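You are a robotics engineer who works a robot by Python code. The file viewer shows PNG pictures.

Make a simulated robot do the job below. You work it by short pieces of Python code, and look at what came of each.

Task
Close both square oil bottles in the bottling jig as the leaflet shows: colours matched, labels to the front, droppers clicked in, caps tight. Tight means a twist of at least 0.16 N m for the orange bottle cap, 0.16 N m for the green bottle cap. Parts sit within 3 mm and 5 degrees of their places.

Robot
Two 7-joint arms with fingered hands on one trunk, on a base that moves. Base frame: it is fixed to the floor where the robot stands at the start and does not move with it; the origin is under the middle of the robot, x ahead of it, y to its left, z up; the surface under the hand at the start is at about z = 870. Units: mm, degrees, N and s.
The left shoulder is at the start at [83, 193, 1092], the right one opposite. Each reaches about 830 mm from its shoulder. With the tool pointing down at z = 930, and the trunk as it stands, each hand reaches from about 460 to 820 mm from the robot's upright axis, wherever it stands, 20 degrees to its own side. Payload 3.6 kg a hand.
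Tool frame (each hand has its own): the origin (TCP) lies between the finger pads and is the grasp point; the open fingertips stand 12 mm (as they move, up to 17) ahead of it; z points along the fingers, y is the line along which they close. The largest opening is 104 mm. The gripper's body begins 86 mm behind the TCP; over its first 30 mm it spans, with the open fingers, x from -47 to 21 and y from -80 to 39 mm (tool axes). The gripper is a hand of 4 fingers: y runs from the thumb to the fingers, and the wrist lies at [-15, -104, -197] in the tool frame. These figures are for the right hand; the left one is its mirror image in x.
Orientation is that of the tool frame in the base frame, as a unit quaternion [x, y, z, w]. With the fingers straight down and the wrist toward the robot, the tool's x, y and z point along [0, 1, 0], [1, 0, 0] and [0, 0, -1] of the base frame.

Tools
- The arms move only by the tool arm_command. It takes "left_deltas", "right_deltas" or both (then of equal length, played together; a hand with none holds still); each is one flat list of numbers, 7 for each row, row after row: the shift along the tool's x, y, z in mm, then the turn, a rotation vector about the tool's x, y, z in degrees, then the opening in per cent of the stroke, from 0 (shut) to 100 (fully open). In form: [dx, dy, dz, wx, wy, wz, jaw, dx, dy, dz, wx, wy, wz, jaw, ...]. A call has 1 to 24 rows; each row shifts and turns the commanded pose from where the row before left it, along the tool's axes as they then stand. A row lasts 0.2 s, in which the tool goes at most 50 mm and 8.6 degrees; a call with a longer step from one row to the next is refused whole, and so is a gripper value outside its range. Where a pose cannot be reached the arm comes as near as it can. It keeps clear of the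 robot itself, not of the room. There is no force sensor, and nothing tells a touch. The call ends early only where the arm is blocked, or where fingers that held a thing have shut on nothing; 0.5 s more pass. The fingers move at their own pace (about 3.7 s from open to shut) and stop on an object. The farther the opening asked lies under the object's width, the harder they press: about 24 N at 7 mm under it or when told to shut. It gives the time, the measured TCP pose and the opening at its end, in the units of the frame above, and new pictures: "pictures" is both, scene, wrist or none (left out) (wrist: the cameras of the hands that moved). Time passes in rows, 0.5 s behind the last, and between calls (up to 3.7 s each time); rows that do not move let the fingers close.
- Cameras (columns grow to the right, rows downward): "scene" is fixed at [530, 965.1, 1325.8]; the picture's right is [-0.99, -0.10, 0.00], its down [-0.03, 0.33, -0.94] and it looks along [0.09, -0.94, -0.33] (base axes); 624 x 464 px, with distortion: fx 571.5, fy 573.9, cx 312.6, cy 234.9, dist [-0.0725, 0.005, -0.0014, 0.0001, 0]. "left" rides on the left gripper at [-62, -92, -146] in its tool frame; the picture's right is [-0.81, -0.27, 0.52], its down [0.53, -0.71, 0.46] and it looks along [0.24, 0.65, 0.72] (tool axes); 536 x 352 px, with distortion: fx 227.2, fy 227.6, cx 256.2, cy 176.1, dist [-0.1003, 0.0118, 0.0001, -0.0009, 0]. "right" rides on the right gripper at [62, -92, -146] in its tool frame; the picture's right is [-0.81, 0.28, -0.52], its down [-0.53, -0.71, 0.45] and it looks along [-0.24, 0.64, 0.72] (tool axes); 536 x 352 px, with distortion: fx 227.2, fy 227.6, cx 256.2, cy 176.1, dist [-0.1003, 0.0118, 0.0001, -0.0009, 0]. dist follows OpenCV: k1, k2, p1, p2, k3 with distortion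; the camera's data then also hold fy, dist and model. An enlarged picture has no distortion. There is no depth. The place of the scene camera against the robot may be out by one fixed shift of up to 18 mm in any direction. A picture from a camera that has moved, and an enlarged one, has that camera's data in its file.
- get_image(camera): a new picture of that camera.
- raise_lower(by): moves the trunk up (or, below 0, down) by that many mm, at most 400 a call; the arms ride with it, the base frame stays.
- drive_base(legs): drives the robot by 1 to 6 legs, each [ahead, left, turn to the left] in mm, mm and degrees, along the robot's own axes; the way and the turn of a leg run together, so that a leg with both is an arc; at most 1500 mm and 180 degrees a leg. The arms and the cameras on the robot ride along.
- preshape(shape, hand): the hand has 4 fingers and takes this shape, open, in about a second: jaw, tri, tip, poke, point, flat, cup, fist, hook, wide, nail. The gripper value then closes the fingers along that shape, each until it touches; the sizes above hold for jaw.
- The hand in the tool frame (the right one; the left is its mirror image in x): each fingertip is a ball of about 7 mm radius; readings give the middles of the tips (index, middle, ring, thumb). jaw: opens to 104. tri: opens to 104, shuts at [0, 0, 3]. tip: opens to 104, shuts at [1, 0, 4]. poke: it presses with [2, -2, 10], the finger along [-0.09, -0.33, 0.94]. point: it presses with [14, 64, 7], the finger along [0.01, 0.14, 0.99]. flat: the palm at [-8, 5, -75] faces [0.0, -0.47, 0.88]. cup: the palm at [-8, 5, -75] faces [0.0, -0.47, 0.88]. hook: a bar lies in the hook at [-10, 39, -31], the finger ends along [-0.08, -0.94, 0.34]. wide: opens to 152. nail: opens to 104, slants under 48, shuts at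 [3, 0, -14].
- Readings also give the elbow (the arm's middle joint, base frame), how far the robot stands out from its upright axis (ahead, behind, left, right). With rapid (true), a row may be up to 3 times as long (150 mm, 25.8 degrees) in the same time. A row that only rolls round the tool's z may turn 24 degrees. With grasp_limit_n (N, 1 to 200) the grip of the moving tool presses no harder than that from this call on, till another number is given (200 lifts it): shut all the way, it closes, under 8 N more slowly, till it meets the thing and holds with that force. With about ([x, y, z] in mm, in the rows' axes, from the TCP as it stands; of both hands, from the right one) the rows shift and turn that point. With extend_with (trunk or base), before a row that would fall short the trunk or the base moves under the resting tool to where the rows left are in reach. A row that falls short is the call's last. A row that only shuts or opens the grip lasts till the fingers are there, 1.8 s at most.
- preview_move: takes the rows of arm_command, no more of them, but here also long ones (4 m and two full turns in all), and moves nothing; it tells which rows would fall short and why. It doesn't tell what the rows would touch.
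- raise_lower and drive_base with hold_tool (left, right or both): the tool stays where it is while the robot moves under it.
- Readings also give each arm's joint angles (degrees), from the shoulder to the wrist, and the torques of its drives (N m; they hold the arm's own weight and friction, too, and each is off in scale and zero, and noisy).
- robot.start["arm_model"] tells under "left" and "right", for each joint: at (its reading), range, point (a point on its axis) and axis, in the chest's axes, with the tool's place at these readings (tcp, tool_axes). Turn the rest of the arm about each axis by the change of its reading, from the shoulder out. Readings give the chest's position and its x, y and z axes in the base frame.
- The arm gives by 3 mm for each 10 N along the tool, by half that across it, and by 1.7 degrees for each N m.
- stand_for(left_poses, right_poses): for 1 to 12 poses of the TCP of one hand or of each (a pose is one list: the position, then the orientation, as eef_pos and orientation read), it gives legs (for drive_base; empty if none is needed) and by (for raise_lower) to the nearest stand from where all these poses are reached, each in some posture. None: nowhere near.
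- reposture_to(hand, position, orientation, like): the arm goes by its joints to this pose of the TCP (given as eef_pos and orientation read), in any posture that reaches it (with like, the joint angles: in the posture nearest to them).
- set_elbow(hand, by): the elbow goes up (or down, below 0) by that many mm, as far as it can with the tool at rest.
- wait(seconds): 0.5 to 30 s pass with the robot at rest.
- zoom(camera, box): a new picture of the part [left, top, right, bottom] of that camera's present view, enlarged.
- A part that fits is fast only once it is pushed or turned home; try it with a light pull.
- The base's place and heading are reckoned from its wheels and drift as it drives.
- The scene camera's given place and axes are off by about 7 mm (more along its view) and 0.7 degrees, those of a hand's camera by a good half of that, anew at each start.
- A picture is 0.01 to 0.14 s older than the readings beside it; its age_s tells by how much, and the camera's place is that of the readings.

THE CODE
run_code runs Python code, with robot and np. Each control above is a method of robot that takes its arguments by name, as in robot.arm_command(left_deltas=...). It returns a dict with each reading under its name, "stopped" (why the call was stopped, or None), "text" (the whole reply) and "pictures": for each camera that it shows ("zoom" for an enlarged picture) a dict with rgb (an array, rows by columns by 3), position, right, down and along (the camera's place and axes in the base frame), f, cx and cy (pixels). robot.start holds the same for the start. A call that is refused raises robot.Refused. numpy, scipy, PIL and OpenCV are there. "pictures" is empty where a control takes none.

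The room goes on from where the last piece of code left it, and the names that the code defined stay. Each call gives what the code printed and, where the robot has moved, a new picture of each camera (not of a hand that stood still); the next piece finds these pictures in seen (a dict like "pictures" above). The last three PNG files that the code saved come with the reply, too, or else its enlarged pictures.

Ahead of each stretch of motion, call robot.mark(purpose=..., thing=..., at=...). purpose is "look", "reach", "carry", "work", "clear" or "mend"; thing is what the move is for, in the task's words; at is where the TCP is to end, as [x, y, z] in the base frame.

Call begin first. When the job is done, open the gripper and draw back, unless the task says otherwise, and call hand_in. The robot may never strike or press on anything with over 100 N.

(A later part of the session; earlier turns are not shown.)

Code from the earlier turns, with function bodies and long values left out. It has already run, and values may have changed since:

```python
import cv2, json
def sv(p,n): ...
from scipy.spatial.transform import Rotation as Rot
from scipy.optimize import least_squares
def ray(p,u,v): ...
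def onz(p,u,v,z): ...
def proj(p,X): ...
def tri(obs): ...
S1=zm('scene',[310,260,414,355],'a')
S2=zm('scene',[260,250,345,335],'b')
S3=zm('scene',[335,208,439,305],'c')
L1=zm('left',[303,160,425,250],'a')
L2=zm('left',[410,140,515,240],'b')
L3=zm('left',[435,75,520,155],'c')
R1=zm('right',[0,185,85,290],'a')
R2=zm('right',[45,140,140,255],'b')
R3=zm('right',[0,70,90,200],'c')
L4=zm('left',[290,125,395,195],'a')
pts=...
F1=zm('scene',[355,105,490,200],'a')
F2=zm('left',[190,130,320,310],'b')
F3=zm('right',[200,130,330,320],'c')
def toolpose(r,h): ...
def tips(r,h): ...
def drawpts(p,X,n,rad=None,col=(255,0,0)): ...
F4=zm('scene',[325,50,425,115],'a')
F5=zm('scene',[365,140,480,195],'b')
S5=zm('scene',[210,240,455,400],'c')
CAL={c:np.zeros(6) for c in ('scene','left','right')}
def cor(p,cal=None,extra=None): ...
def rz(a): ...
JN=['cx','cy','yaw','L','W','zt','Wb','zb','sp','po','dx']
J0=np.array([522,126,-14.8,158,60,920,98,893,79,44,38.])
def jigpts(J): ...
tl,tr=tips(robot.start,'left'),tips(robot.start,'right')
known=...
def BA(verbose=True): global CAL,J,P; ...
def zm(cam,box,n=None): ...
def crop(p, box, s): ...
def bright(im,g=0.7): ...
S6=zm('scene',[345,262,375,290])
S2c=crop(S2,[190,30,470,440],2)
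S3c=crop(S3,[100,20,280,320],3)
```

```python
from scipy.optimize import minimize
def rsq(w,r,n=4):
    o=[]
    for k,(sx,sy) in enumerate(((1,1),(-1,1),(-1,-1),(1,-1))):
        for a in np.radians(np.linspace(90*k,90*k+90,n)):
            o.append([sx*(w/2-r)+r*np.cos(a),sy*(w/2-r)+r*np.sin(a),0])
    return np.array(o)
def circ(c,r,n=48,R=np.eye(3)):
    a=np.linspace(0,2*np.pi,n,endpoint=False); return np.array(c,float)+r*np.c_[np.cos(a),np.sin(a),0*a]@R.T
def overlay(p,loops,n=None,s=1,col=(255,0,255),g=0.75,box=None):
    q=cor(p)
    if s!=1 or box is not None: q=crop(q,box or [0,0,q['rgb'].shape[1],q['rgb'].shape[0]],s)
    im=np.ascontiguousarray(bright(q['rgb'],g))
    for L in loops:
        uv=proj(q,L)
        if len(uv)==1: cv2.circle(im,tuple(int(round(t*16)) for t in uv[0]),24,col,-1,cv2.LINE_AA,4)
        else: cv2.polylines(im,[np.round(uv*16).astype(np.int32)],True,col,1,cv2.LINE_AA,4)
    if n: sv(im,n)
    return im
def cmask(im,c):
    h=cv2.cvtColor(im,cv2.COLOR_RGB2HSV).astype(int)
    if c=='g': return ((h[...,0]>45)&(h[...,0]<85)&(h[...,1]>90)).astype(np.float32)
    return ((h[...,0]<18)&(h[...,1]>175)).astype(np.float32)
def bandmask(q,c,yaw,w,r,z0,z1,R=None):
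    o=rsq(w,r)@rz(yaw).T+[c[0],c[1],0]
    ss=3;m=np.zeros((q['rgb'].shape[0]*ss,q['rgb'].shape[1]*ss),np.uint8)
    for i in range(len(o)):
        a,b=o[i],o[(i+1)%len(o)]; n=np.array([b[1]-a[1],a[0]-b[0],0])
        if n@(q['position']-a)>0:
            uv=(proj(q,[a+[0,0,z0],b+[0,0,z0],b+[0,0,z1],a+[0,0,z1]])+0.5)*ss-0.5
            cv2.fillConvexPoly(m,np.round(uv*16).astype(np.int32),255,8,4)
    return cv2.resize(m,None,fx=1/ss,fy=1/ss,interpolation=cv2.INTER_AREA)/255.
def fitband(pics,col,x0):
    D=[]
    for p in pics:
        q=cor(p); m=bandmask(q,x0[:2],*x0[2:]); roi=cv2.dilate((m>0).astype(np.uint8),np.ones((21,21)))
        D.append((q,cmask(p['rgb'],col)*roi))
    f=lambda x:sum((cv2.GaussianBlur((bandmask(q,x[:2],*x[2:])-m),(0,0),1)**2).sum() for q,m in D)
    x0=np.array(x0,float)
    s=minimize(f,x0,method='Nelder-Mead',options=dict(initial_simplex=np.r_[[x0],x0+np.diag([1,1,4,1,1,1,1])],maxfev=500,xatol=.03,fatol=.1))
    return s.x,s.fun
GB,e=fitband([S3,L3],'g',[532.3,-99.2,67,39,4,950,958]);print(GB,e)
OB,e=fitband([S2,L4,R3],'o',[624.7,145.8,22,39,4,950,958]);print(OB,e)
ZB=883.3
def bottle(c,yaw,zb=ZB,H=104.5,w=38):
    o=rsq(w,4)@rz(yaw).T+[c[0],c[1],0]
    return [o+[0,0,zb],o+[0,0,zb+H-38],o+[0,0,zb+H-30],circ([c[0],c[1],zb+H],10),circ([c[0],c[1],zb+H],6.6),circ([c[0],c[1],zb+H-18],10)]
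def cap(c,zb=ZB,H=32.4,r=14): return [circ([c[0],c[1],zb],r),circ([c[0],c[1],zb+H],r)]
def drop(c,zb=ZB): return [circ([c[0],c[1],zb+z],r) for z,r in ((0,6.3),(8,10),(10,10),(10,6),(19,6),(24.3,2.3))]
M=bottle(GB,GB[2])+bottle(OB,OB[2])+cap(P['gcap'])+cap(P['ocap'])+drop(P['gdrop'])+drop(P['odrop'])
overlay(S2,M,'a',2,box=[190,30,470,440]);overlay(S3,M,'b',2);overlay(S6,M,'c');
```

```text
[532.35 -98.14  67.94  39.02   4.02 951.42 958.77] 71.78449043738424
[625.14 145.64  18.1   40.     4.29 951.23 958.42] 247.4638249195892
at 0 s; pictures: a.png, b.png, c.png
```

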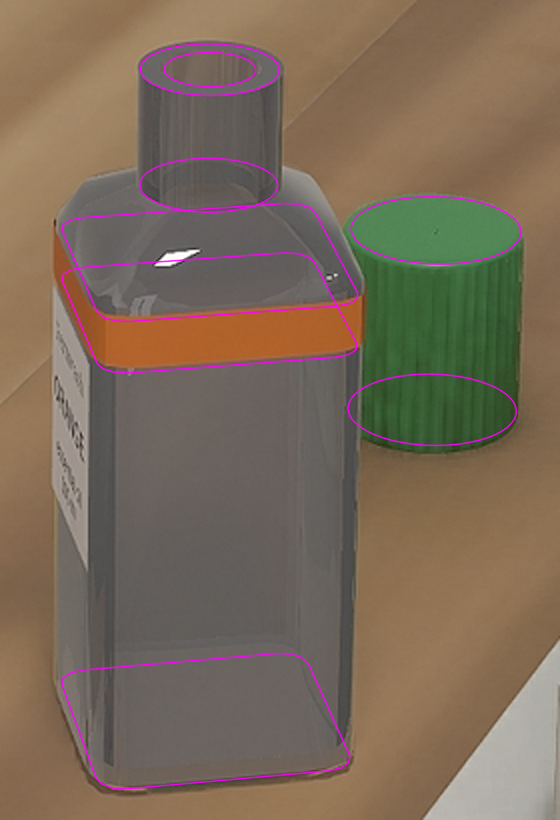

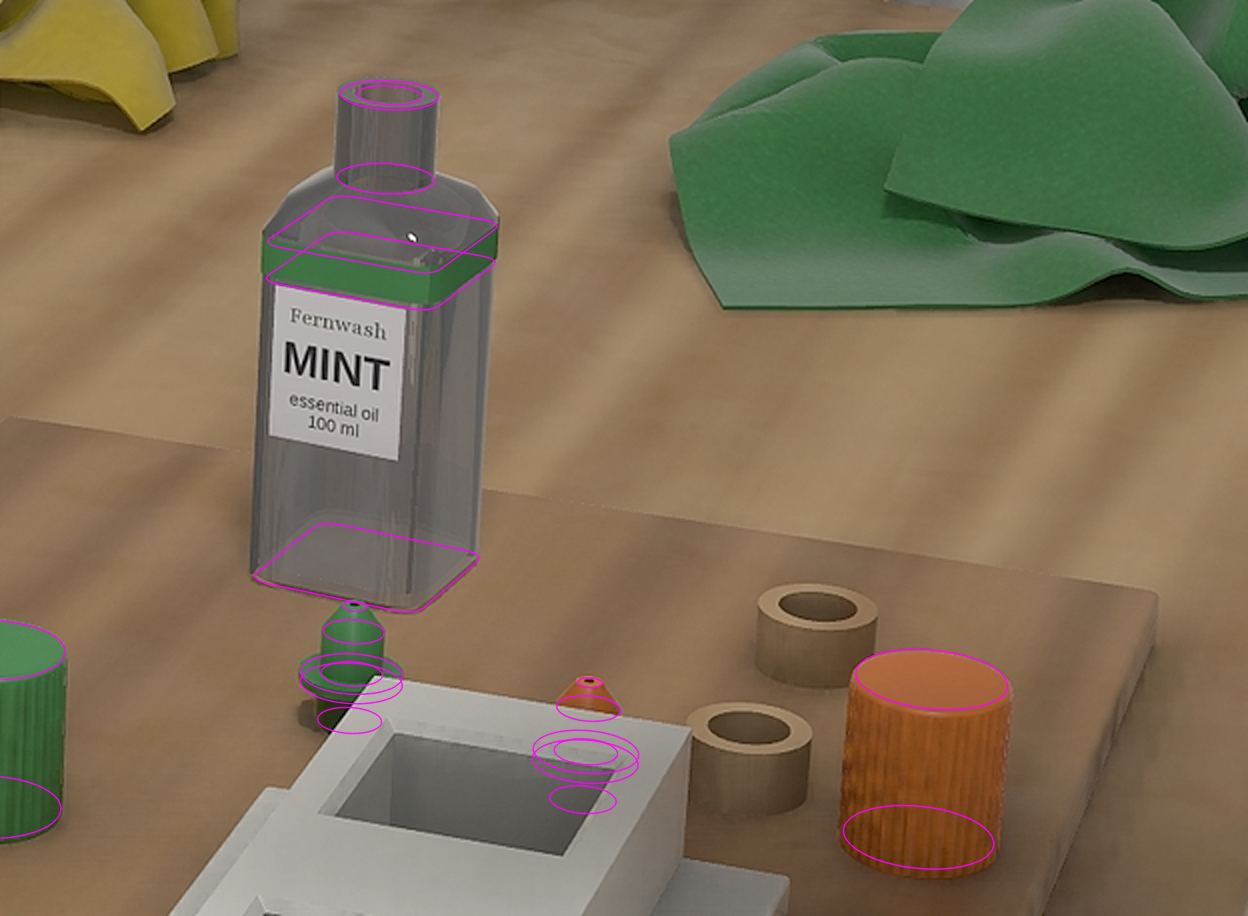

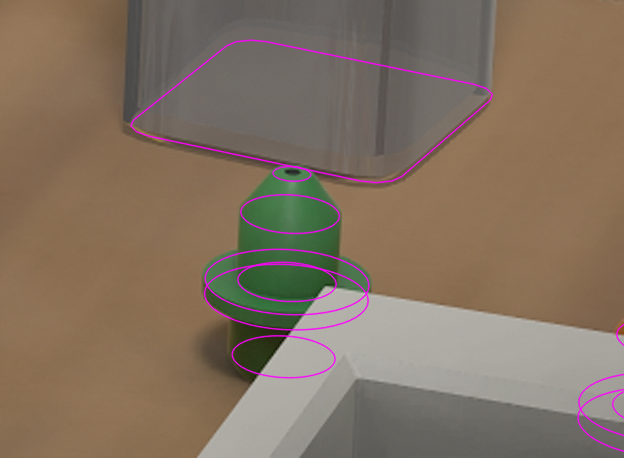

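```python
ZB=882.5
AM=robot.start['arm_model']
R0=np.array([[0,1,0],[1,0,0],[0,0,-1.]])
def RD(psi): return rz(psi)@R0
def fk(h,q,st=None,full=False):
    st=st or robot.start; m=AM[h]
    R=np.eye(3);t=np.zeros(3);O=[];A=[]
    for i in range(7):
        a=np.array(m['axis'][i]);a=a/np.linalg.norm(a);p=np.array(m['point'][i])
        O.append(R@p+t);A.append(R@a)
        Ri=cv2.Rodrigues(a*np.radians(q[i]-m['at'][i]))[0]
        t=t+R@(p-Ri@p);R=R@Ri
    C=np.array(st['chest axes']).T;c=np.array(st['chest position'])
    pos=C@(R@m['tcp']+t)+c; Rt=C@R@np.array(m['tool_axes']).T
    if full: return pos,Rt,np.array(O)@C.T+c,np.array(A)@C.T
    return pos,Rt
def ik(h,pos,R,q0,st=None,it=60,marg=2):
    q=np.array(q0,float);rg=np.array(AM[h]['range']);lo=rg[:,0]+marg;hi=rg[:,1]-marg;mid=rg.mean(1);half=(rg[:,1]-rg[:,0])/2
    for k in range(it):
        p,Rt,O,A=fk(h,q,st,True)
        e=np.r_[(pos-p)/200,Rot.from_matrix(R@Rt.T).as_rotvec()]
        Jm=np.r_[np.cross(A,p-O).T/200,A.T]
        act=np.ones(7,bool)
        for _ in range(3):
            Ja=Jm*act;Ji=Ja.T@np.linalg.inv(Ja@Ja.T+1e-4*np.eye(6))
            g=-((q-mid)/half)**7*0.15*act*(k<it-10)
            dq=Ji@e+(np.eye(7)-Ji@Ja)@g
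            bad=((q>=hi-1e-6)&(dq>0))|((q<=lo+1e-6)&(dq<0))
            if not bad.any():break
            act&=~bad
        dq=np.degrees(dq);dq*=min(1,10/(np.abs(dq).max()+1e-9))
        q=np.clip(q+dq,lo,hi)
    p,Rt=fk(h,q,st)
    return q,np.linalg.norm(p-pos),np.degrees(Rot.from_matrix(R@Rt.T).magnitude())
for h in ('left','right'):
    print(fk(h,robot.start[h+'_joint angles']))
for h,pos in (('left',[625,146,950]),('left',[530,163,1000]),('right',[532,-99,950]),('right',[510,85,1000])):
    print(h,pos)
    for sg in (1,-1):
        q=robot.start[h+'_joint angles']
        for psi in np.arange(0,200,20)*sg:
            q,e1,e2=ik(h,np.array(pos,float),RD(psi),q,it=40)
            print('  ',psi,q.round(0),round(e1,1),round(e2,1),fk(h,q,None,True)[2][3].round())
            if e1>8:break
```

```text
(array([ 450.15,  212.22, 1145.47]), array([[ 0.,  1., -0.],
       [ 1., -0.,  0.],
       [ 0., -0., -1.]]))
(array([ 521.88, -224.54, 1205.04]), array([[-0.,  1.,  0.],
       [ 1.,  0., -0.],
       [-0.,  0., -1.]]))
left [625, 146, 950]
   0 [116.  40. -70.  97.  57. -83.  53.] 0.0 0.0 [ 338.  372. 1071.]
   20 [124.  36. -82.  95.  55. -91.  76.] 0.0 0.0 [ 351.  354. 1102.]
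   40 [133.  30. -95.  89.  62. -96.  97.] 0.0 0.0 [ 363.  323. 1140.]
   60 [ 140.   22. -106.   80.   73. -100.  114.] 0.0 0.0 [ 372.  282. 1170.]
   80 [ 142.   13. -114.   67.   85. -103.  126.] 0.0 0.0 [ 379.  239. 1182.]
   100 [ 141.    5. -119.   50.   96. -109.  135.] 0.0 0.0 [ 385.  195. 1173.]
   120 [ 138.   -8. -145.   22.  123. -113.  136.] 0.8 0.3 [ 385.  133. 1146.]
   140 [ 140.   -4. -145.   27.  133. -113.  156.] 12.3 5.3 [ 386.  152. 1157.]
   0 [116.  40. -70.  97.  57. -83.  53.] 0.0 0.0 [ 338.  372. 1071.]
   -20 [116.  43. -69.  94.  68. -73.  29.] 0.0 0.0 [ 328.  386. 1071.]
   -40 [115.  43. -67.  87.  82. -70.   1.] 0.0 0.0 [ 328.  386. 1068.]
   -60 [115.  40. -65.  76.  95. -74. -27.] 0.0 0.0 [ 339.  371. 1066.]
   -80 [117.  33. -64.  62. 104. -84. -52.] 0.0 0.0 [ 357.  342. 1074.]
   -100 [122.  25. -70.  42. 111. -96. -78.] 0.0 0.0 [ 378.  297. 1094.]
   -120 [ 128.    5.  -73.    4.  107. -113. -113.] 8.6 0.5 [ 394.  194. 1128.]
left [530, 163, 1000]
   0 [125.  52. -72. 118.  67. -91.  63.] 0.0 0.0 [ 296.  421. 1109.]
   20 [138.  47. -87. 117.  68. -96.  86.] 0.0 0.0 [ 308.  402. 1153.]
   40 [ 147.   40.  -99.  112.   74. -101.  108.] 0.0 0.0 [ 320.  370. 1193.]
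   60 [ 153.   32. -108.  105.   84. -105.  125.] 0.0 0.0 [ 329.  335. 1222.]
   80 [ 156.   25. -115.   95.   96. -107.  140.] 0.0 0.0 [ 337.  300. 1241.]
   100 [ 157.   19. -122.   85.  108. -109.  152.] 0.0 0.0 [ 342.  269. 1250.]
   120 [ 157.   14. -129.   74.  120. -111.  163.] 0.0 0.0 [ 348.  244. 1250.]
   140 [ 159.    7. -143.   64.  140. -110.  170.] 0.0 0.0 [ 348.  212. 1258.]
   160 [ 155.    9. -145.   54.  146. -113.  170.] 16.6 12.1 [ 359.  223. 1237.]
   0 [125.  52. -72. 118.  67. -91.  63.] 0.0 0.0 [ 296.  421. 1109.]
   -20 [124.  56. -70. 115.  76. -79.  39.] 0.0 0.0 [ 278.  437. 1104.]
   -40 [121.  57. -68. 109.  88. -74.  13.] 0.0 0.0 [ 274.  440. 1097.]
   -60 [119.  55. -65. 101. 100. -76. -14.] 0.0 0.0 [ 284.  432. 1090.]
   -80 [119.  50. -64.  91. 110. -83. -37.] 0.0 0.0 [ 302.  415. 1088.]
   -100 [122.  45. -68.  80. 119. -93. -59.] 0.0 0.0 [ 324.  392. 1098.]
   -120 [ 128.   39.  -78.   70.  126. -102.  -80.] 0.0 0.0 [ 343.  365. 1121.]
   -140 [ 134.   32.  -91.   60.  133. -110. -101.] 0.0 0.0 [ 358.  331. 1147.]
   -160 [ 145.   23. -117.   54.  145. -113. -128.] 0.0 0.0 [ 363.  288. 1193.]
   -180 [ 154.   10. -145.   53.  157. -113. -158.] 0.0 0.0 [ 360.  233. 1232.]
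right [532, -99, 950]
   0 [ 125.   43.  -82.  118. -120.   88. -106.] 0.0 0.0 [ 331. -384. 1106.]
   20 [ 127.   48.  -84.  117. -112.   73. -128.] 0.0 0.0 [ 311. -406. 1110.]
   40 [ 127.   51.  -84.  112.  -99.   63. -155.] 0.0 0.0 [ 302. -416. 1109.]
   60 [ 135.   55.  -94.  111.  -91.   56. -170.] 29.6 12.8 [ 281. -432. 1131.]
   0 [ 125.   43.  -82.  118. -120.   88. -106.] 0.0 0.0 [ 331. -384. 1106.]
   -20 [ 138.   36.  -96.  116. -115.   93.  -81.] 0.0 0.0 [ 343. -354. 1156.]
   -40 [ 145.   28. -105.  110. -106.   97.  -62.] 0.0 0.0 [ 353. -315. 1192.]
   -60 [ 149.   20. -112.  101.  -95.  101.  -46.] 0.0 0.0 [ 359. -277. 1213.]
   -80 [ 150.   14. -116.   91.  -83.  104.  -33.] 0.0 0.0 [ 363. -243. 1222.]
   -100 [ 150.    9. -120.   80.  -71.  107.  -22.] 0.0 0.0 [ 367. -218. 1220.]
   -120 [ 148.    6. -123.   69.  -61.  110.  -10.] 0.0 0.0 [ 372. -202. 1211.]
   -140 [ 146.    5. -126.   59.  -50.  113.    2.] 0.0 0.0 [ 377. -194. 1199.]
   -160 [ 145.    5. -129.   53.  -39.  113.   16.] 0.0 0.0 [ 379. -196. 1192.]
   -180 [ 140.   10. -118.   51.  -40.  113.   37.] 0.0 0.0 [ 384. -224. 1170.]
right [510, 85, 1000]
   0 [ 140.   10.  -89.  100. -110.   91.  -90.] 0.0 0.0 [ 381. -218. 1184.]
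   20 [ 138.   16.  -87.  103. -109.   80. -110.] 0.0 0.0 [ 380. -251. 1171.]
   40 [ 134.   20.  -84.  102. -103.   71. -134.] 0.0 0.0 [ 379. -273. 1155.]
   60 [ 130.   22.  -80.   97.  -93.   66. -162.] 0.0 0.0 [ 380. -281. 1136.]
   80 [ 119.   33.  -69.   95.  -91.   69. -170.] 101.5 28.1 [ 358. -342. 1086.]
   0 [ 140.   10.  -89.  100. -110.   91.  -90.] 0.0 0.0 [ 381. -218. 1184.]
   -20 [ 148.    3.  -97.   94. -101.   95.  -72.] 0.0 0.0 [ 369. -180. 1219.]
   -40 [ 151.   -5. -103.   84.  -91.  100.  -58.] 0.0 0.0 [ 357. -140. 1233.]
   -60 [ 153.  -12. -108.   71.  -80.  106.  -46.] 0.0 0.0 [ 347. -102. 1234.]
   -80 [ 152.  -19. -113.   56.  -70.  112.  -37.] 0.0 0.0 [ 339.  -68. 1221.]
   -100 [ 153.  -21. -121.   49.  -56.  113.  -24.] 7.1 2.8 [ 335.  -58. 1220.]
   -120 [ 153.  -21. -127.   45.  -42.  113.   -9.] 14.1 5.6 [ 336.  -59. 1219.]
at 0 s; pictures: none, as the robot has not moved
```

```python
CAMOFF={'left':np.array([-62,-92,-146.]),'right':np.array([62,-92,-146.])}
CMD={h:[fk(h,robot.start[h+'_joint angles'])[0],R0.copy(),100.] for h in ('left','right')}
def psi_of(R): return np.degrees(np.arctan2(R[1,1],R[0,1]))
def rows_of(h,poses,start=None):
    p,R,_=start or CMD[h]; out=[]
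    for p1,R1,j in poses:
        d=R.T@(np.array(p1,float)-p); w=np.degrees(Rot.from_matrix(R.T@R1).as_rotvec())
        out+= [round(float(x),4) for x in (*d,*w,j)]; p,R=np.array(p1,float),R1
    return out
def prev(**k):
    r=robot.preview_move(**{h+'_deltas':rows_of(h,v) for h,v in k.items()}); print(r['text']); return r
def W(x,y,z,psi,j=60): return (np.array([x,y,z],float),RD(psi),j)
prev(right=[W(532,-99,1020,-22),W(532,-99,950,-22),W(532,-99,1000,-22),W(510,85,1000,75.2),W(510,85,958,75.2)]);
prev(right=[W(532,-99,1020,-112),W(532,-99,950,-112),W(532,-99,1000,-112),W(510,85,1000,-14.8),W(510,85,958,-14.8)]);
prev(left=[W(625,146,1020,-72),W(625,146,950,-72),W(625,146,1000,-72),W(530,163,1000,75.2),W(530,163,958,75.2)]);
```

```text
right hand would fall short: row 4, 5 (row 4: joint 7 at its end (1 is at the shoulder); short by 17.0 mm and 9.0 degrees; another posture of the arm reaches the last pose; with extend_with the robot looks for a place from which the rows are in reach)
right fingertips at the last pose, as now bent (base frame): [[520.0, 143.0, 955.0], [537.0, 139.0, 954.0], [553.0, 135.0, 958.0], [496.0, 28.0, 956.0]]
every row is in reach
right fingertips at the last pose, as now bent (base frame): [[568.0, 76.0, 955.0], [565.0, 59.0, 954.0], [561.0, 43.0, 958.0], [454.0, 100.0, 956.0]]
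every row is in reach
left fingertips at the last pose, as now bent (base frame): [[551.0, 218.0, 955.0], [535.0, 223.0, 954.0], [519.0, 228.0, 958.0], [516.0, 106.0, 956.0]]
at 0 s; pictures: scene
```

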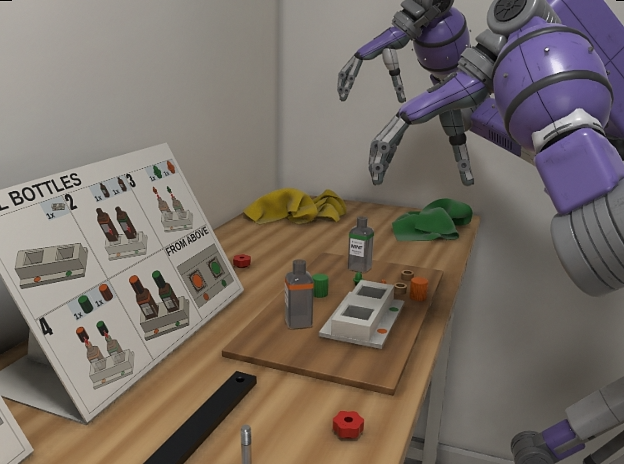

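```python
LOG=[]
def campose(p,h,R):
    return p['position']-R@CAMOFF[h]
def show(r,hs=('left','right')):
    global ST
    ST=r; LOG.append((r,{h:[CMD[h][0].copy(),CMD[h][1].copy(),CMD[h][2]] for h in CMD}))
    print('t',r['t'],'stopped',r['stopped'],'chest',r['chest position'],'base',r['robot x, y, heading'])
    for h in hs:
        p,R=toolpose(r,h)
        print(h,'cmd',CMD[h][0],round(psi_of(CMD[h][1]),1),'| meas-cmd',p-CMD[h][0],'rot',np.degrees(Rot.from_matrix(R@CMD[h][1].T).as_rotvec()),'w',r[h+'_gripper_width'])
        print('   fk-cmd',fk(h,r[h+'_joint angles'],r)[0]-CMD[h][0], 'cam-cmd',(campose(r['pictures'][h],h,R)-CMD[h][0]) if h in r['pictures'] else '')
        print('   tips',r[h+'_fingertips']); print('   q',r[h+'_joint angles'],'tau',r[h+'_joint torques'],'elbow',r[h+'_elbow'])
robot.mark(purpose='reach',thing='green bottle and orange bottle',at=[532,-99,950])
r=robot.preshape(shape='tri',hand='right')
r=robot.preshape(shape='tri',hand='left');show(r)
```

```text
t 1.8 stopped None chest [65.7, -0.2, 1103.2] base [0.3, -1.6, 0.2]
left cmd [ 450.15  212.22 1145.47] 0.0 | meas-cmd [ 1.85 -0.82 -0.27] rot [0. 0. 0.] w 102.1
   fk-cmd [ 0.02 -0.06  0.02] cam-cmd 
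   tips [[-8.1, 57.3, 3.3], [9.4, 58.5, 4.3], [25.1, -8.4, -52.0], [-0.6, -58.9, 2.5]]
   q [132.3, 52.9, -46.8, 116.7, 83.6, -115.2, 56.1] tau [8.65, -0.72, 6.46, -2.43, -0.36, 0.35, -0.05] elbow [281.6, 428.9, 1146.2]
right cmd [ 521.88 -224.54 1205.04] 0.0 | meas-cmd [ 1.32 -0.76  0.16] rot [0. 0. 0.] w 102.2
   fk-cmd [0. 0. 0.] cam-cmd 
   tips [[8.9, 58.1, 2.4], [-8.5, 58.6, 3.5], [-25.5, -7.3, -54.3], [0.2, -60.1, 2.3]]
   q [139.3, 43.0, -50.1, 92.2, -105.7, 115.0, -139.7] tau [13.73, -0.79, 5.94, 1.49, -0.58, -0.2, -0.11] elbow [311.4, -385.9, 1176.5]
at 2 s; pictures: scene
```

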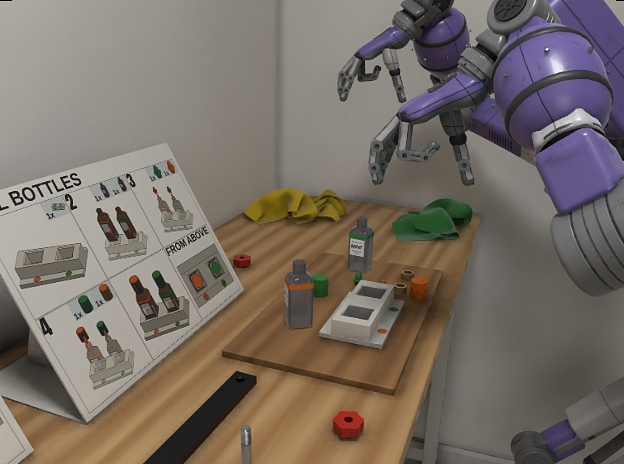

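```python
from math import comb
sc=dict(robot.start['pictures']['scene'],cam='scene')
print('leaflet',onz(cor(sc),243,291,870),onz(cor(sc),85,421,870))
def trap(t,a=0.25):
    t=np.clip(t,0,1); v=1/(1-a)
    return np.where(t<a,v*t*t/(2*a),np.where(t>1-a,1-v*(1-t)**2/(2*a),v*(t-a/2)))
def curve(h,ctrl,psi1,jaw,n,rot=(0,1),a=0.25,start=None,R1=None,jawspan=None):
    p0,Rs,j0=start or CMD[h]; C=np.array([p0]+[np.array(c,float) for c in ctrl]); k=len(C)-1
    s=np.linspace(0,1,400); B=sum(comb(k,i)*np.outer((1-s)**(k-i)*s**i,C[i]) for i in range(k+1))
    Ls=np.r_[0,np.cumsum(np.linalg.norm(np.diff(B,axis=0),axis=1))]+s*1e-6
    psi0=psi_of(Rs); out=[]
    T0=Rot.from_matrix(RD(psi0).T@Rs).as_rotvec()
    T1=np.zeros(3) if R1 is None else Rot.from_matrix(RD(psi1).T@R1).as_rotvec()
    for i in range(1,n+1):
        t=i/n; l=float(trap(t,a))*Ls[-1]
        p=np.array([np.interp(l,Ls,B[:,d]) for d in range(3)])
        u=float(trap((t-rot[0])/(rot[1]-rot[0]),0.12))
        j=jaw if jawspan is None else j0+(jaw-j0)*float(np.clip((t-jawspan[0])/(jawspan[1]-jawspan[0]),0,1))
        out.append((p,RD(psi0+(psi1-psi0)*u)@Rot.from_rotvec(T0+(T1-T0)*u).as_matrix(),j))
    return out
def steps(h,poses):
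    a=np.array(rows_of(h,poses)).reshape(-1,7); return np.linalg.norm(a[:,:3],axis=1).max().round(1),np.linalg.norm(a[:,3:6],axis=1).max().round(2)
def go(left=None,right=None,pictures='wrist',**kw):
    d={h:v for h,v in (('left',left),('right',right)) if v}
    r=robot.arm_command(**{h+'_deltas':rows_of(h,v) for h,v in d.items()},pictures=pictures,**kw)
    for h,v in d.items(): CMD[h]=[np.array(v[-1][0],float),v[-1][1].copy(),v[-1][2]]
    for c,p in r['pictures'].items(): p['cam']=c
    show(r,list(d))
    if r['stopped'] or 'short' in r['text']: print(r['text'])
    return r
pr=curve('right',[[532.3,-99,1100],[532.3,-99,1000]],-112.1,62,16)
pl=curve('left',[[625,145.7,1120],[625,145.7,1000]],-71.9,62,16)
print(steps('right',pr),steps('left',pl))
rr=prev(left=pl,right=pr)
if 'short' not in rr['text']:
    r=go(left=pl,right=pr)
    print(r['text'])
```

```text
leaflet [746.51  12.14 870.  ] [857.69 416.12 870.  ]
(np.float64(20.7), np.float64(7.96)) (np.float64(21.8), np.float64(5.11))
every row is in reach
left fingertips at the last pose, as now bent (base frame): [[636.0, 88.0, 997.0], [653.0, 92.0, 996.0], [647.0, 161.0, 1052.0], [608.0, 202.0, 998.0]]
right fingertips at the last pose, as now bent (base frame): [[520.0, -156.0, 996.0], [503.0, -150.0, 995.0], [512.0, -83.0, 1054.0], [556.0, -43.0, 997.0]]
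t 5.4 stopped None chest [65.7, -0.2, 1102.9] base [0.3, -1.6, 0.2]
left cmd [ 625.   145.7 1000. ] -71.9 | meas-cmd [-0.4 -0.1  0.8] rot [ 0.13 -0.1  -0.04] w 64.4
   fk-cmd [-0.03  0.12  0.32] cam-cmd [ 0.41 -0.61  1.09]
   tips [[-8.9, 39.0, 4.1], [7.7, 40.0, 3.3], [25.2, -7.0, -55.2], [0.2, -40.1, 3.1]]
   q [116.8, 32.5, -54.2, 65.0, 95.3, -88.8, -40.1] tau [13.83, 1.48, 7.51, 2.24, 0.26, 0.48, 0.0] elbow [356.0, 339.1, 1075.7]
right cmd [ 532.3  -99.  1000. ] -112.1 | meas-cmd [ 0.4 -1.   0.4] rot [-0.09  0.13 -0.05] w 63.7
   fk-cmd [ 0.18 -0.65 -0.22] cam-cmd [ 1.15 -0.17  1.71]
   tips [[9.1, 38.3, 4.1], [-8.9, 40.1, 4.2], [-25.5, -7.3, -54.3], [0.0, -40.2, 2.4]]
   q [152.1, 7.4, -118.6, 70.1, -64.8, 115.4, -17.3] tau [16.54, 1.63, 5.78, -0.91, -0.53, 0.59, -0.15] elbow [364.0, -205.1, 1229.9]
t: 5.4
left_eef_pos: [624.6, 145.6, 1000.8]
left_orientation: [0.988, 0.157, 0.001, -0.001]
left_gripper_width: 64.4
left_shape: tri
left_fingertips: [[-8.9, 39.0, 4.1], [7.7, 40.0, 3.3], [25.2, -7.0, -55.2], [0.2, -40.1, 3.1]]
left_joint angles: [116.8, 32.5, -54.2, 65.0, 95.3, -88.8, -40.1]
left_joint torques: [13.83, 1.48, 7.51, 2.24, 0.26, 0.48, 0.0]
left_elbow: [356.0, 339.1, 1075.7]
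right_eef_pos: [532.7, -100.0, 1000.4]
right_orientation: [0.981, -0.192, -0.001, 0.001]
right_gripper_width: 63.7
right_shape: tri
right_fingertips: [[9.1, 38.3, 4.1], [-8.9, 40.1, 4.2], [-25.5, -7.3, -54.3], [0.0, -40.2, 2.4]]
right_joint angles: [152.1, 7.4, -118.6, 70.1, -64.8, 115.4, -17.3]
right_joint torques: [16.54, 1.63, 5.78, -0.91, -0.53, 0.59, -0.15]
right_elbow: [364.0, -205.1, 1229.9]
left joints allow a turn about the tool's z of: [30.0, -90.0]
right joints allow a turn about the tool's z of: [160.0, -160.0]
trunk travel left (down, up): [-323.0, 213.0]
robot x, y, heading: [0.3, -1.6, 0.2]
stands out: [678.0, 280.0, 416.0, 284.0]
chest position: [65.7, -0.2, 1102.9]
chest axes: [[0.8377, 0.0, -0.5462], [0.0, 1.0, 0.0], [0.5462, 0.0, 0.8377]]
at 5 s; pictures: scene, right, left
```

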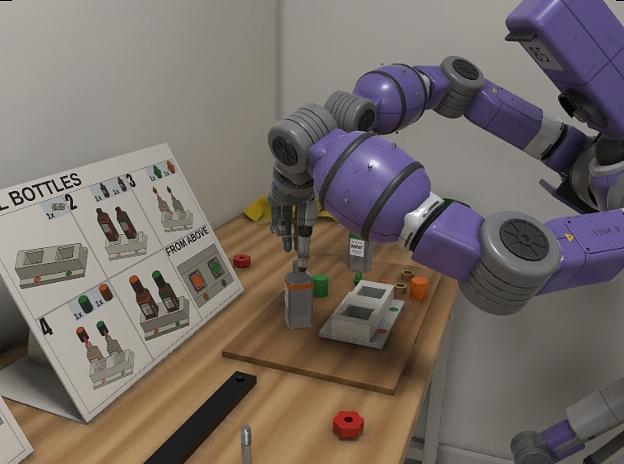

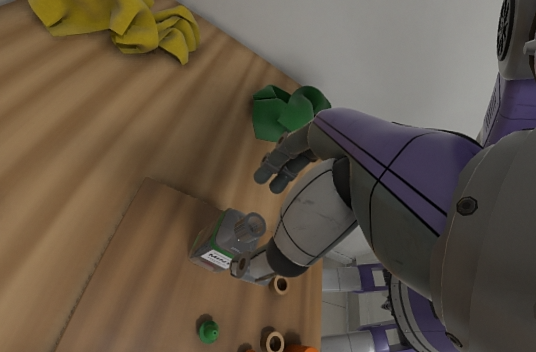

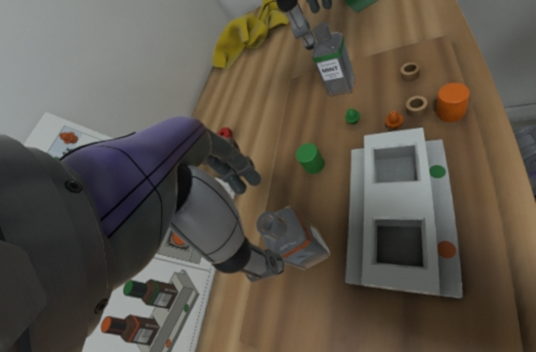

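```python
def jigloops():
    Q=jigpts(J)
    return [np.array([Q[n+k] for k in ('FL','FR','BR','BL')]) for n in ('top','base','op','gp')]
def setpose(p,h):
    # nominal camera pose from commanded tool pose (exact), for comparing
    return p
L5=zm('left',[335,120,470,300]);L6=zm('left',[300,15,480,135]);L7=zm('left',[240,135,345,280])
R4=zm('right',[180,195,300,350])
M=bottle(P['gneck'],GB[2],ZB,105.3,38.5)+bottle(OB,OB[2],ZB,105.3,38.5)+cap(P['gcap'],ZB,33)+cap(P['ocap'],ZB,33)+drop(P['gdrop'])+drop(P['odrop'])+jigloops()
overlay(L5,M,'a',2);overlay(L7,M,'b',2);overlay(R4,M,'c',2);
for h,ps in (('left',(L1,L5,r['pictures']['left'])),('right',(R1,R4,r['pictures']['right']))):
    for p,(pp,RR,_) in zip(ps,(LOG[0][1][h],CMD[h],CMD[h])):
        print(h,RR.T@(p['position']-pp),(RR.T@np.c_[p['right'],p['down'],p['along']]).T.ravel().round(4).tolist())
```

```text
left [ -62.52  -92.85 -146.33] [-0.8098, -0.276, 0.5176, 0.5337, -0.7129, 0.4549, 0.2436, 0.6446, 0.7246]
left [ -62.07  -91.09 -147.1 ] [-0.8093, -0.2764, 0.5184, 0.5342, -0.7132, 0.4538, 0.2443, 0.6442, 0.7248]
left [ -62.07  -91.09 -147.1 ] [-0.8093, -0.2764, 0.5184, 0.5342, -0.7132, 0.4538, 0.2443, 0.6442, 0.7248]
right [  62.44  -92.38 -145.46] [-0.8104, 0.2746, -0.5175, -0.5329, -0.7125, 0.4564, -0.2434, 0.6456, 0.7238]
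right [  63.43  -92.57 -147.4 ] [-0.8121, 0.2717, -0.5164, -0.5301, -0.7134, 0.4584, -0.2439, 0.646, 0.7234]
right [  63.43  -92.57 -147.4 ] [-0.8121, 0.2717, -0.5164, -0.5301, -0.7134, 0.4584, -0.2439, 0.646, 0.7234]
at 5 s; pictures: a.png, b.png, c.png
```

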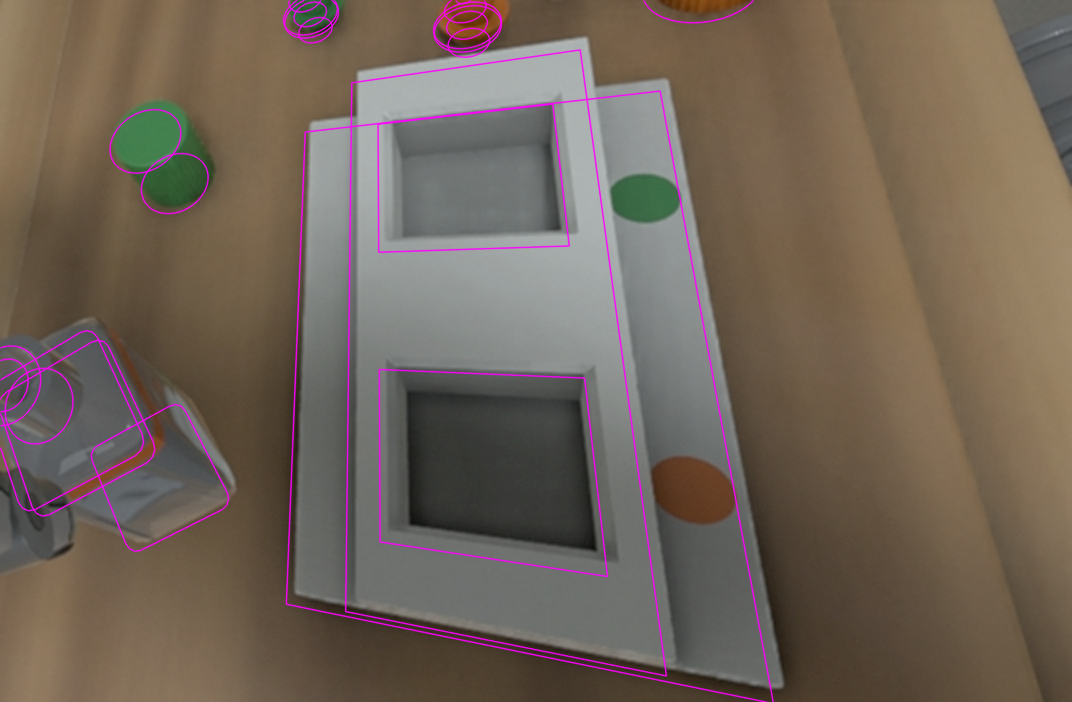

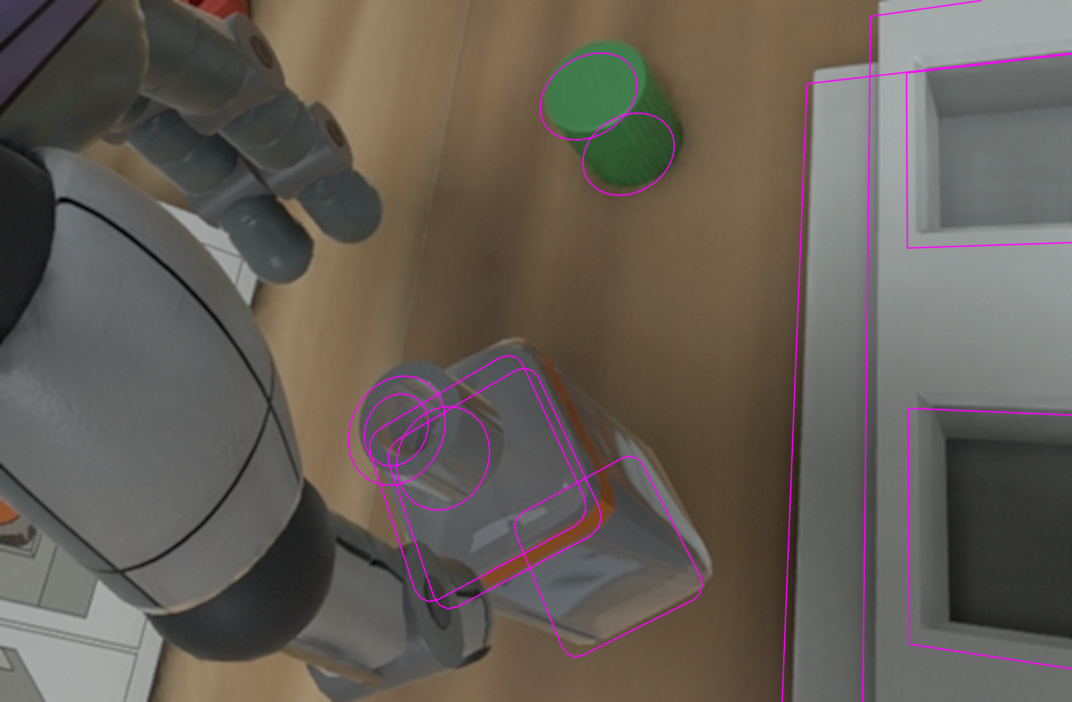

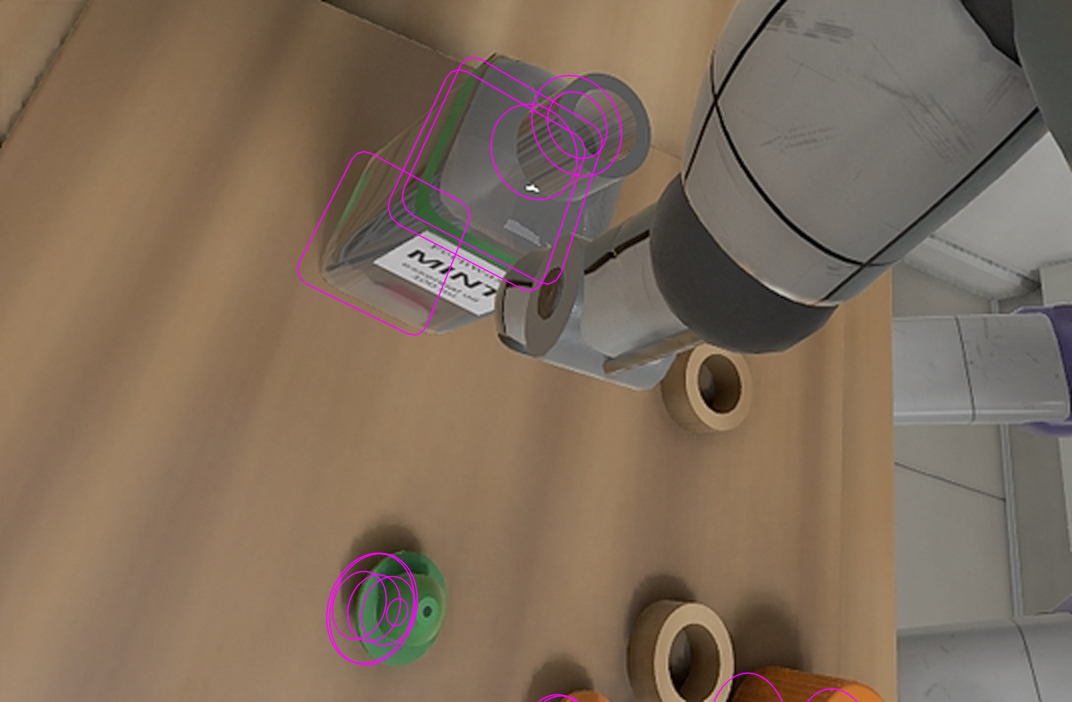

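```python
MOUNT={'left':np.array([[-0.8098,-0.2750,0.5178],[0.5330,-0.7129,0.4555],[0.2436,0.6450,0.7243]]).T}
MOUNT['right']=np.array([[-0.8098,0.2750,-0.5178],[-0.5330,-0.7129,0.4555],[-0.2436,0.6450,0.7243]]).T
for h in MOUNT:
    U,_,Vt=np.linalg.svd(MOUNT[h]);MOUNT[h]=U@Vt
def blend(k,h,p=None,usecmd=True):
    r,c=LOG[k]; pe,Re=toolpose(r,h); pf,Rf=fk(h,r[h+'_joint angles'],r)
    ps=[pe,pf];Rs=[Re,Rf];w=[1,2]
    if usecmd: ps.append(c[h][0]);Rs.append(c[h][1]);w.append(1)
    if p is not None:
        raw=p.get('raw',p); Rc=np.c_[raw['right'],raw['down'],raw['along']]@MOUNT[h].T
        ps.append(raw['position']-Rc@CAMOFF[h]);Rs.append(Rc);w.append(1)
    return np.average(ps,0,w),Rot.from_matrix(np.array(Rs)).mean(w).as_matrix()
def station(p,k=None,usecmd=True):
    k=len(LOG)-1 if k is None else k
    h=p['cam']; p['st']=(h,k if h!='scene' else 0)
    if h=='scene': return p
    if 'raw' not in p: p['raw']={a:p[a] for a in ('position','right','down','along')}
    t,R=blend(k,h,p,usecmd); p['tool']=(t,R)
    p['position']=t+R@CAMOFF[h]; p['right'],p['down'],p['along']=(R@MOUNT[h]).T
    return p
for p in (S1,S2,S3,S5,S6,F1,F4,F5,L1,L2,L3,L4,F2,R1,R2,R3,F3): station(p,0)
for p in (L5,L6,L7,R4): station(p,1)
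def zm(cam,box,n=None,usecmd=True):
    r=robot.zoom(camera=cam,box=[int(round(b)) for b in box])
    p=r['pictures']['zoom']; p['cam']=cam; station(p,None,usecmd)
    if n: sv(bright(p['rgb'],.8),n)
    return p
def addp(p,d,s=2):
    for k,(u,v) in d.items(): pts.setdefault(k,[]).append((p,(u+.5)/s-.5,(v+.5)/s-.5))
addp(L5,dict(topBR=(357,72),topFR=(587,37),topFL=(675,662),topBL=(355,599),baseBR=(311,122),baseFR=(668,79),baseFL=(783,686),baseBL=(296,593),gpBR=(384,115),gpFR=(561,94),gpFL=(578,233),gpBL=(385,241),opBR=(387,360),opFR=(595,366),opFL=(617,561),opBL=(388,532),gdot=(645,198),odot=(694,490),gcap=(153,132)))
addp(L7,dict(oneck=(409,417),gcap=(598,86)))
addp(R4,dict(gneck=(604,126),gdrop=(427,611),ring2=(719,383),ring1=(693,657)))
def tipsb(p,h,k):
    t,R=blend(k,h,p); return t+np.array(robot.start[h+'_fingertips'])@R.T
tl,tr=tipsb(L1,'left',0),tipsb(R1,'right',0)
known=[(F5,553,301,tl[3],1.5),(F5,71,297,tl[2],1.5),(F4,475,334,tr[3],1.5),(F4,119,326,tr[0],1.5),
       (F2,249,66,tl[0],1.5),(F2,226,83,tl[1],1.5),(F2,319,313,tl[3],1.5),(F3,273,62,tr[0],1.5),(F3,296,79,tr[1],1.5),(F3,205,302,tr[3],1.5)]
STE={}
def cor(p,cal=None,ste=None):
    c=(cal or CAL)[p['cam']]+(STE if ste is None else ste).get(p.get('st'),0)
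    R=np.c_[p['right'],p['down'],p['along']]
    U,_,Vt=np.linalg.svd(R);R=U@Vt
    q=dict(p); q['position']=p['position']+R@c[:3]
    q['right'],q['down'],q['along']=(R@cv2.Rodrigues(np.radians(c[3:]))[0]).T
    return q
EQZ=[('gdrop','odrop'),('ring1','ring2'),('ocap','gcap'),('gneck','oneck')]
def BA(verbose=True):
    global CAL,J,P,STE
    free=[k for k in pts if k not in jigpts(J0)]
    sts=sorted({p['st'] for o in pts.values() for p,_,_ in o if p['cam']!='scene'})
    x0=np.r_[np.concatenate([CAL[c] for c in ('scene','left','right')]),J,np.concatenate([P[k] if k in P else tri([(cor(p),u,v) for p,u,v in pts[k]])[0] for k in free]),np.zeros(6*len(sts))]
    nj=18+len(J0)
    def un(x):
        cal={c:x[6*i:6*i+6] for i,c in enumerate(('scene','left','right'))}
        J=x[18:nj]; P=jigpts(J)
        for i,k in enumerate(free): P[k]=x[nj+3*i:][:3]
        ste={s:x[nj+3*len(free)+6*i:][:6] for i,s in enumerate(sts)}
        return cal,J,P,ste
    def res(x,lab=None):
        cal,J,P,ste=un(x); r=[]; cache={}
        def C(p):
            if id(p) not in cache: cache[id(p)]=cor(p,cal,ste)
            return cache[id(p)]
        for k,o in pts.items():
            for p,u,v in o:
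                e=(proj(C(p),P[k])[0]-[u,v])/0.9; r+=list(e)
                if lab is not None: lab.append((k,p['st'],e))
        for p,u,v,X,s in known:
            q=C(p); e=(proj(q,X)[0]-[u,v])*((X-q['position'])@q['along'])/q['f']/s; r+=list(e)
            if lab is not None: lab.append(('known',p['st'],e*s))
        r+=list(cal['scene']/[10,10,13,.6,.6,.6])+list(cal['left']/[3,3,4,.35,.35,.35])+list(cal['right']/[3,3,4,.35,.35,.35])
        for s in sts: r+=list(ste[s]/[.5,.5,.5,.08,.08,.08])
        for a,b in EQZ: r.append((P[a][2]-P[b][2])/0.3)
        return np.array(r)
    s=least_squares(res,x0,loss='soft_l1',f_scale=2,max_nfev=30)
    CAL,J,P,STE=un(s.x); lab=[]; res(s.x,lab)
    sd=np.sqrt(np.diag(np.linalg.inv(s.jac.T@s.jac)))
    if verbose:
        print(s.cost,len(s.fun));print(CAL); print(dict(zip(JN,J.round(2).tolist()))); print(sd[:29]); print(STE)
        for k in free+['op','gp']: print(k,P[k])
        print([ (a,b,e.round(1).tolist()) for a,b,e in lab if np.abs(e).max()>1.8 or a=='known'])
BA()
def scene_model():
    return bottle(P['gneck'],GB[2],P['gneck'][2]-105.3,105.3,38.5)+bottle(P['oneck'],OB[2],P['gneck'][2]-105.3,105.3,38.5)+cap(P['gcap'],P['gcap'][2]-33,33)+cap(P['ocap'],P['gcap'][2]-33,33)+drop(P['gdrop'],P['gdrop'][2]-24.3)+drop(P['odrop'],P['gdrop'][2]-24.3)+jigloops()
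M=scene_model()
overlay(L5,M,'a',2);overlay(L6,M,'b',2);overlay(R4,M,'c',2);
```

```text
67.20727604256494 272
{'scene': array([ 6.44,  6.95,  2.63,  0.13,  0.21, -1.05]), 'left': array([ 0.72, -0.1 , -5.15, -0.18, -0.15,  0.32]), 'right': array([-1.77,  1.52,  4.92, -0.17, -0.19, -0.02])}
{'cx': 517.42, 'cy': 125.54, 'yaw': -14.78, 'L': 159.59, 'W': 59.97, 'zt': 918.21, 'Wb': 99.48, 'zb': 892.17, 'sp': 80.09, 'po': 44.61, 'dx': 39.98}
[2.28 1.41 2.66 0.08 0.12 0.09 0.82 0.94 0.96 0.14 0.14 0.13 0.79 0.8  1.04 0.16 0.14 0.12 0.57 0.62 0.13 0.42 0.25 0.91 0.32 0.97 0.26 0.16 0.19]
{('left', 0): array([ 0.18, -0.02, -0.12, -0.01,  0.04, -0.03]), ('left', 1): array([-0.16,  0.02,  0.05,  0.  , -0.05,  0.05]), ('right', 0): array([ 0.14,  0.08,  0.29,  0.02,  0.01, -0.04]), ('right', 1): array([-0.19, -0.04, -0.22, -0.03, -0.02,  0.04])}
gdrop [530.94 -15.99 908.46]
odrop [485.65  14.93 908.43]
ring1 [454.19   2.33 895.19]
ring2 [437.75 -60.7  895.25]
ocap [422.91  22.78 916.21]
gcap [598.15  33.8  916.28]
gneck [529.62 -97.48 988.29]
oneck [622.01 147.31 988.23]
op [527.63 164.26 918.21]
gp [507.2   86.82 918.21]
[('ring1', ('right', 1), [-0.1, 1.9]), ('baseFR', ('left', 0), [0.2, -2.3]), ('baseBR', ('right', 0), [0.1, -2.3]), ('gpBR', ('right', 0), [0.0, 1.9]), ('known', ('scene', 0), [0.2, -0.6]), ('known', ('scene', 0), [-1.0, 0.8]), ('known', ('scene', 0), [-0.4, -0.6]), ('known', ('scene', 0), [-1.6, 0.3]), ('known', ('left', 0), [1.2, 1.3]), ('known', ('left', 0), [0.7, 1.1]), ('known', ('left', 0), [0.7, -2.4]), ('known', ('right', 0), [0.8, -0.1]), ('known', ('right', 0), [1.5, -0.0]), ('known', ('right', 0), [0.7, -1.0])]
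at 5 s; pictures: a.png, b.png, c.png
```

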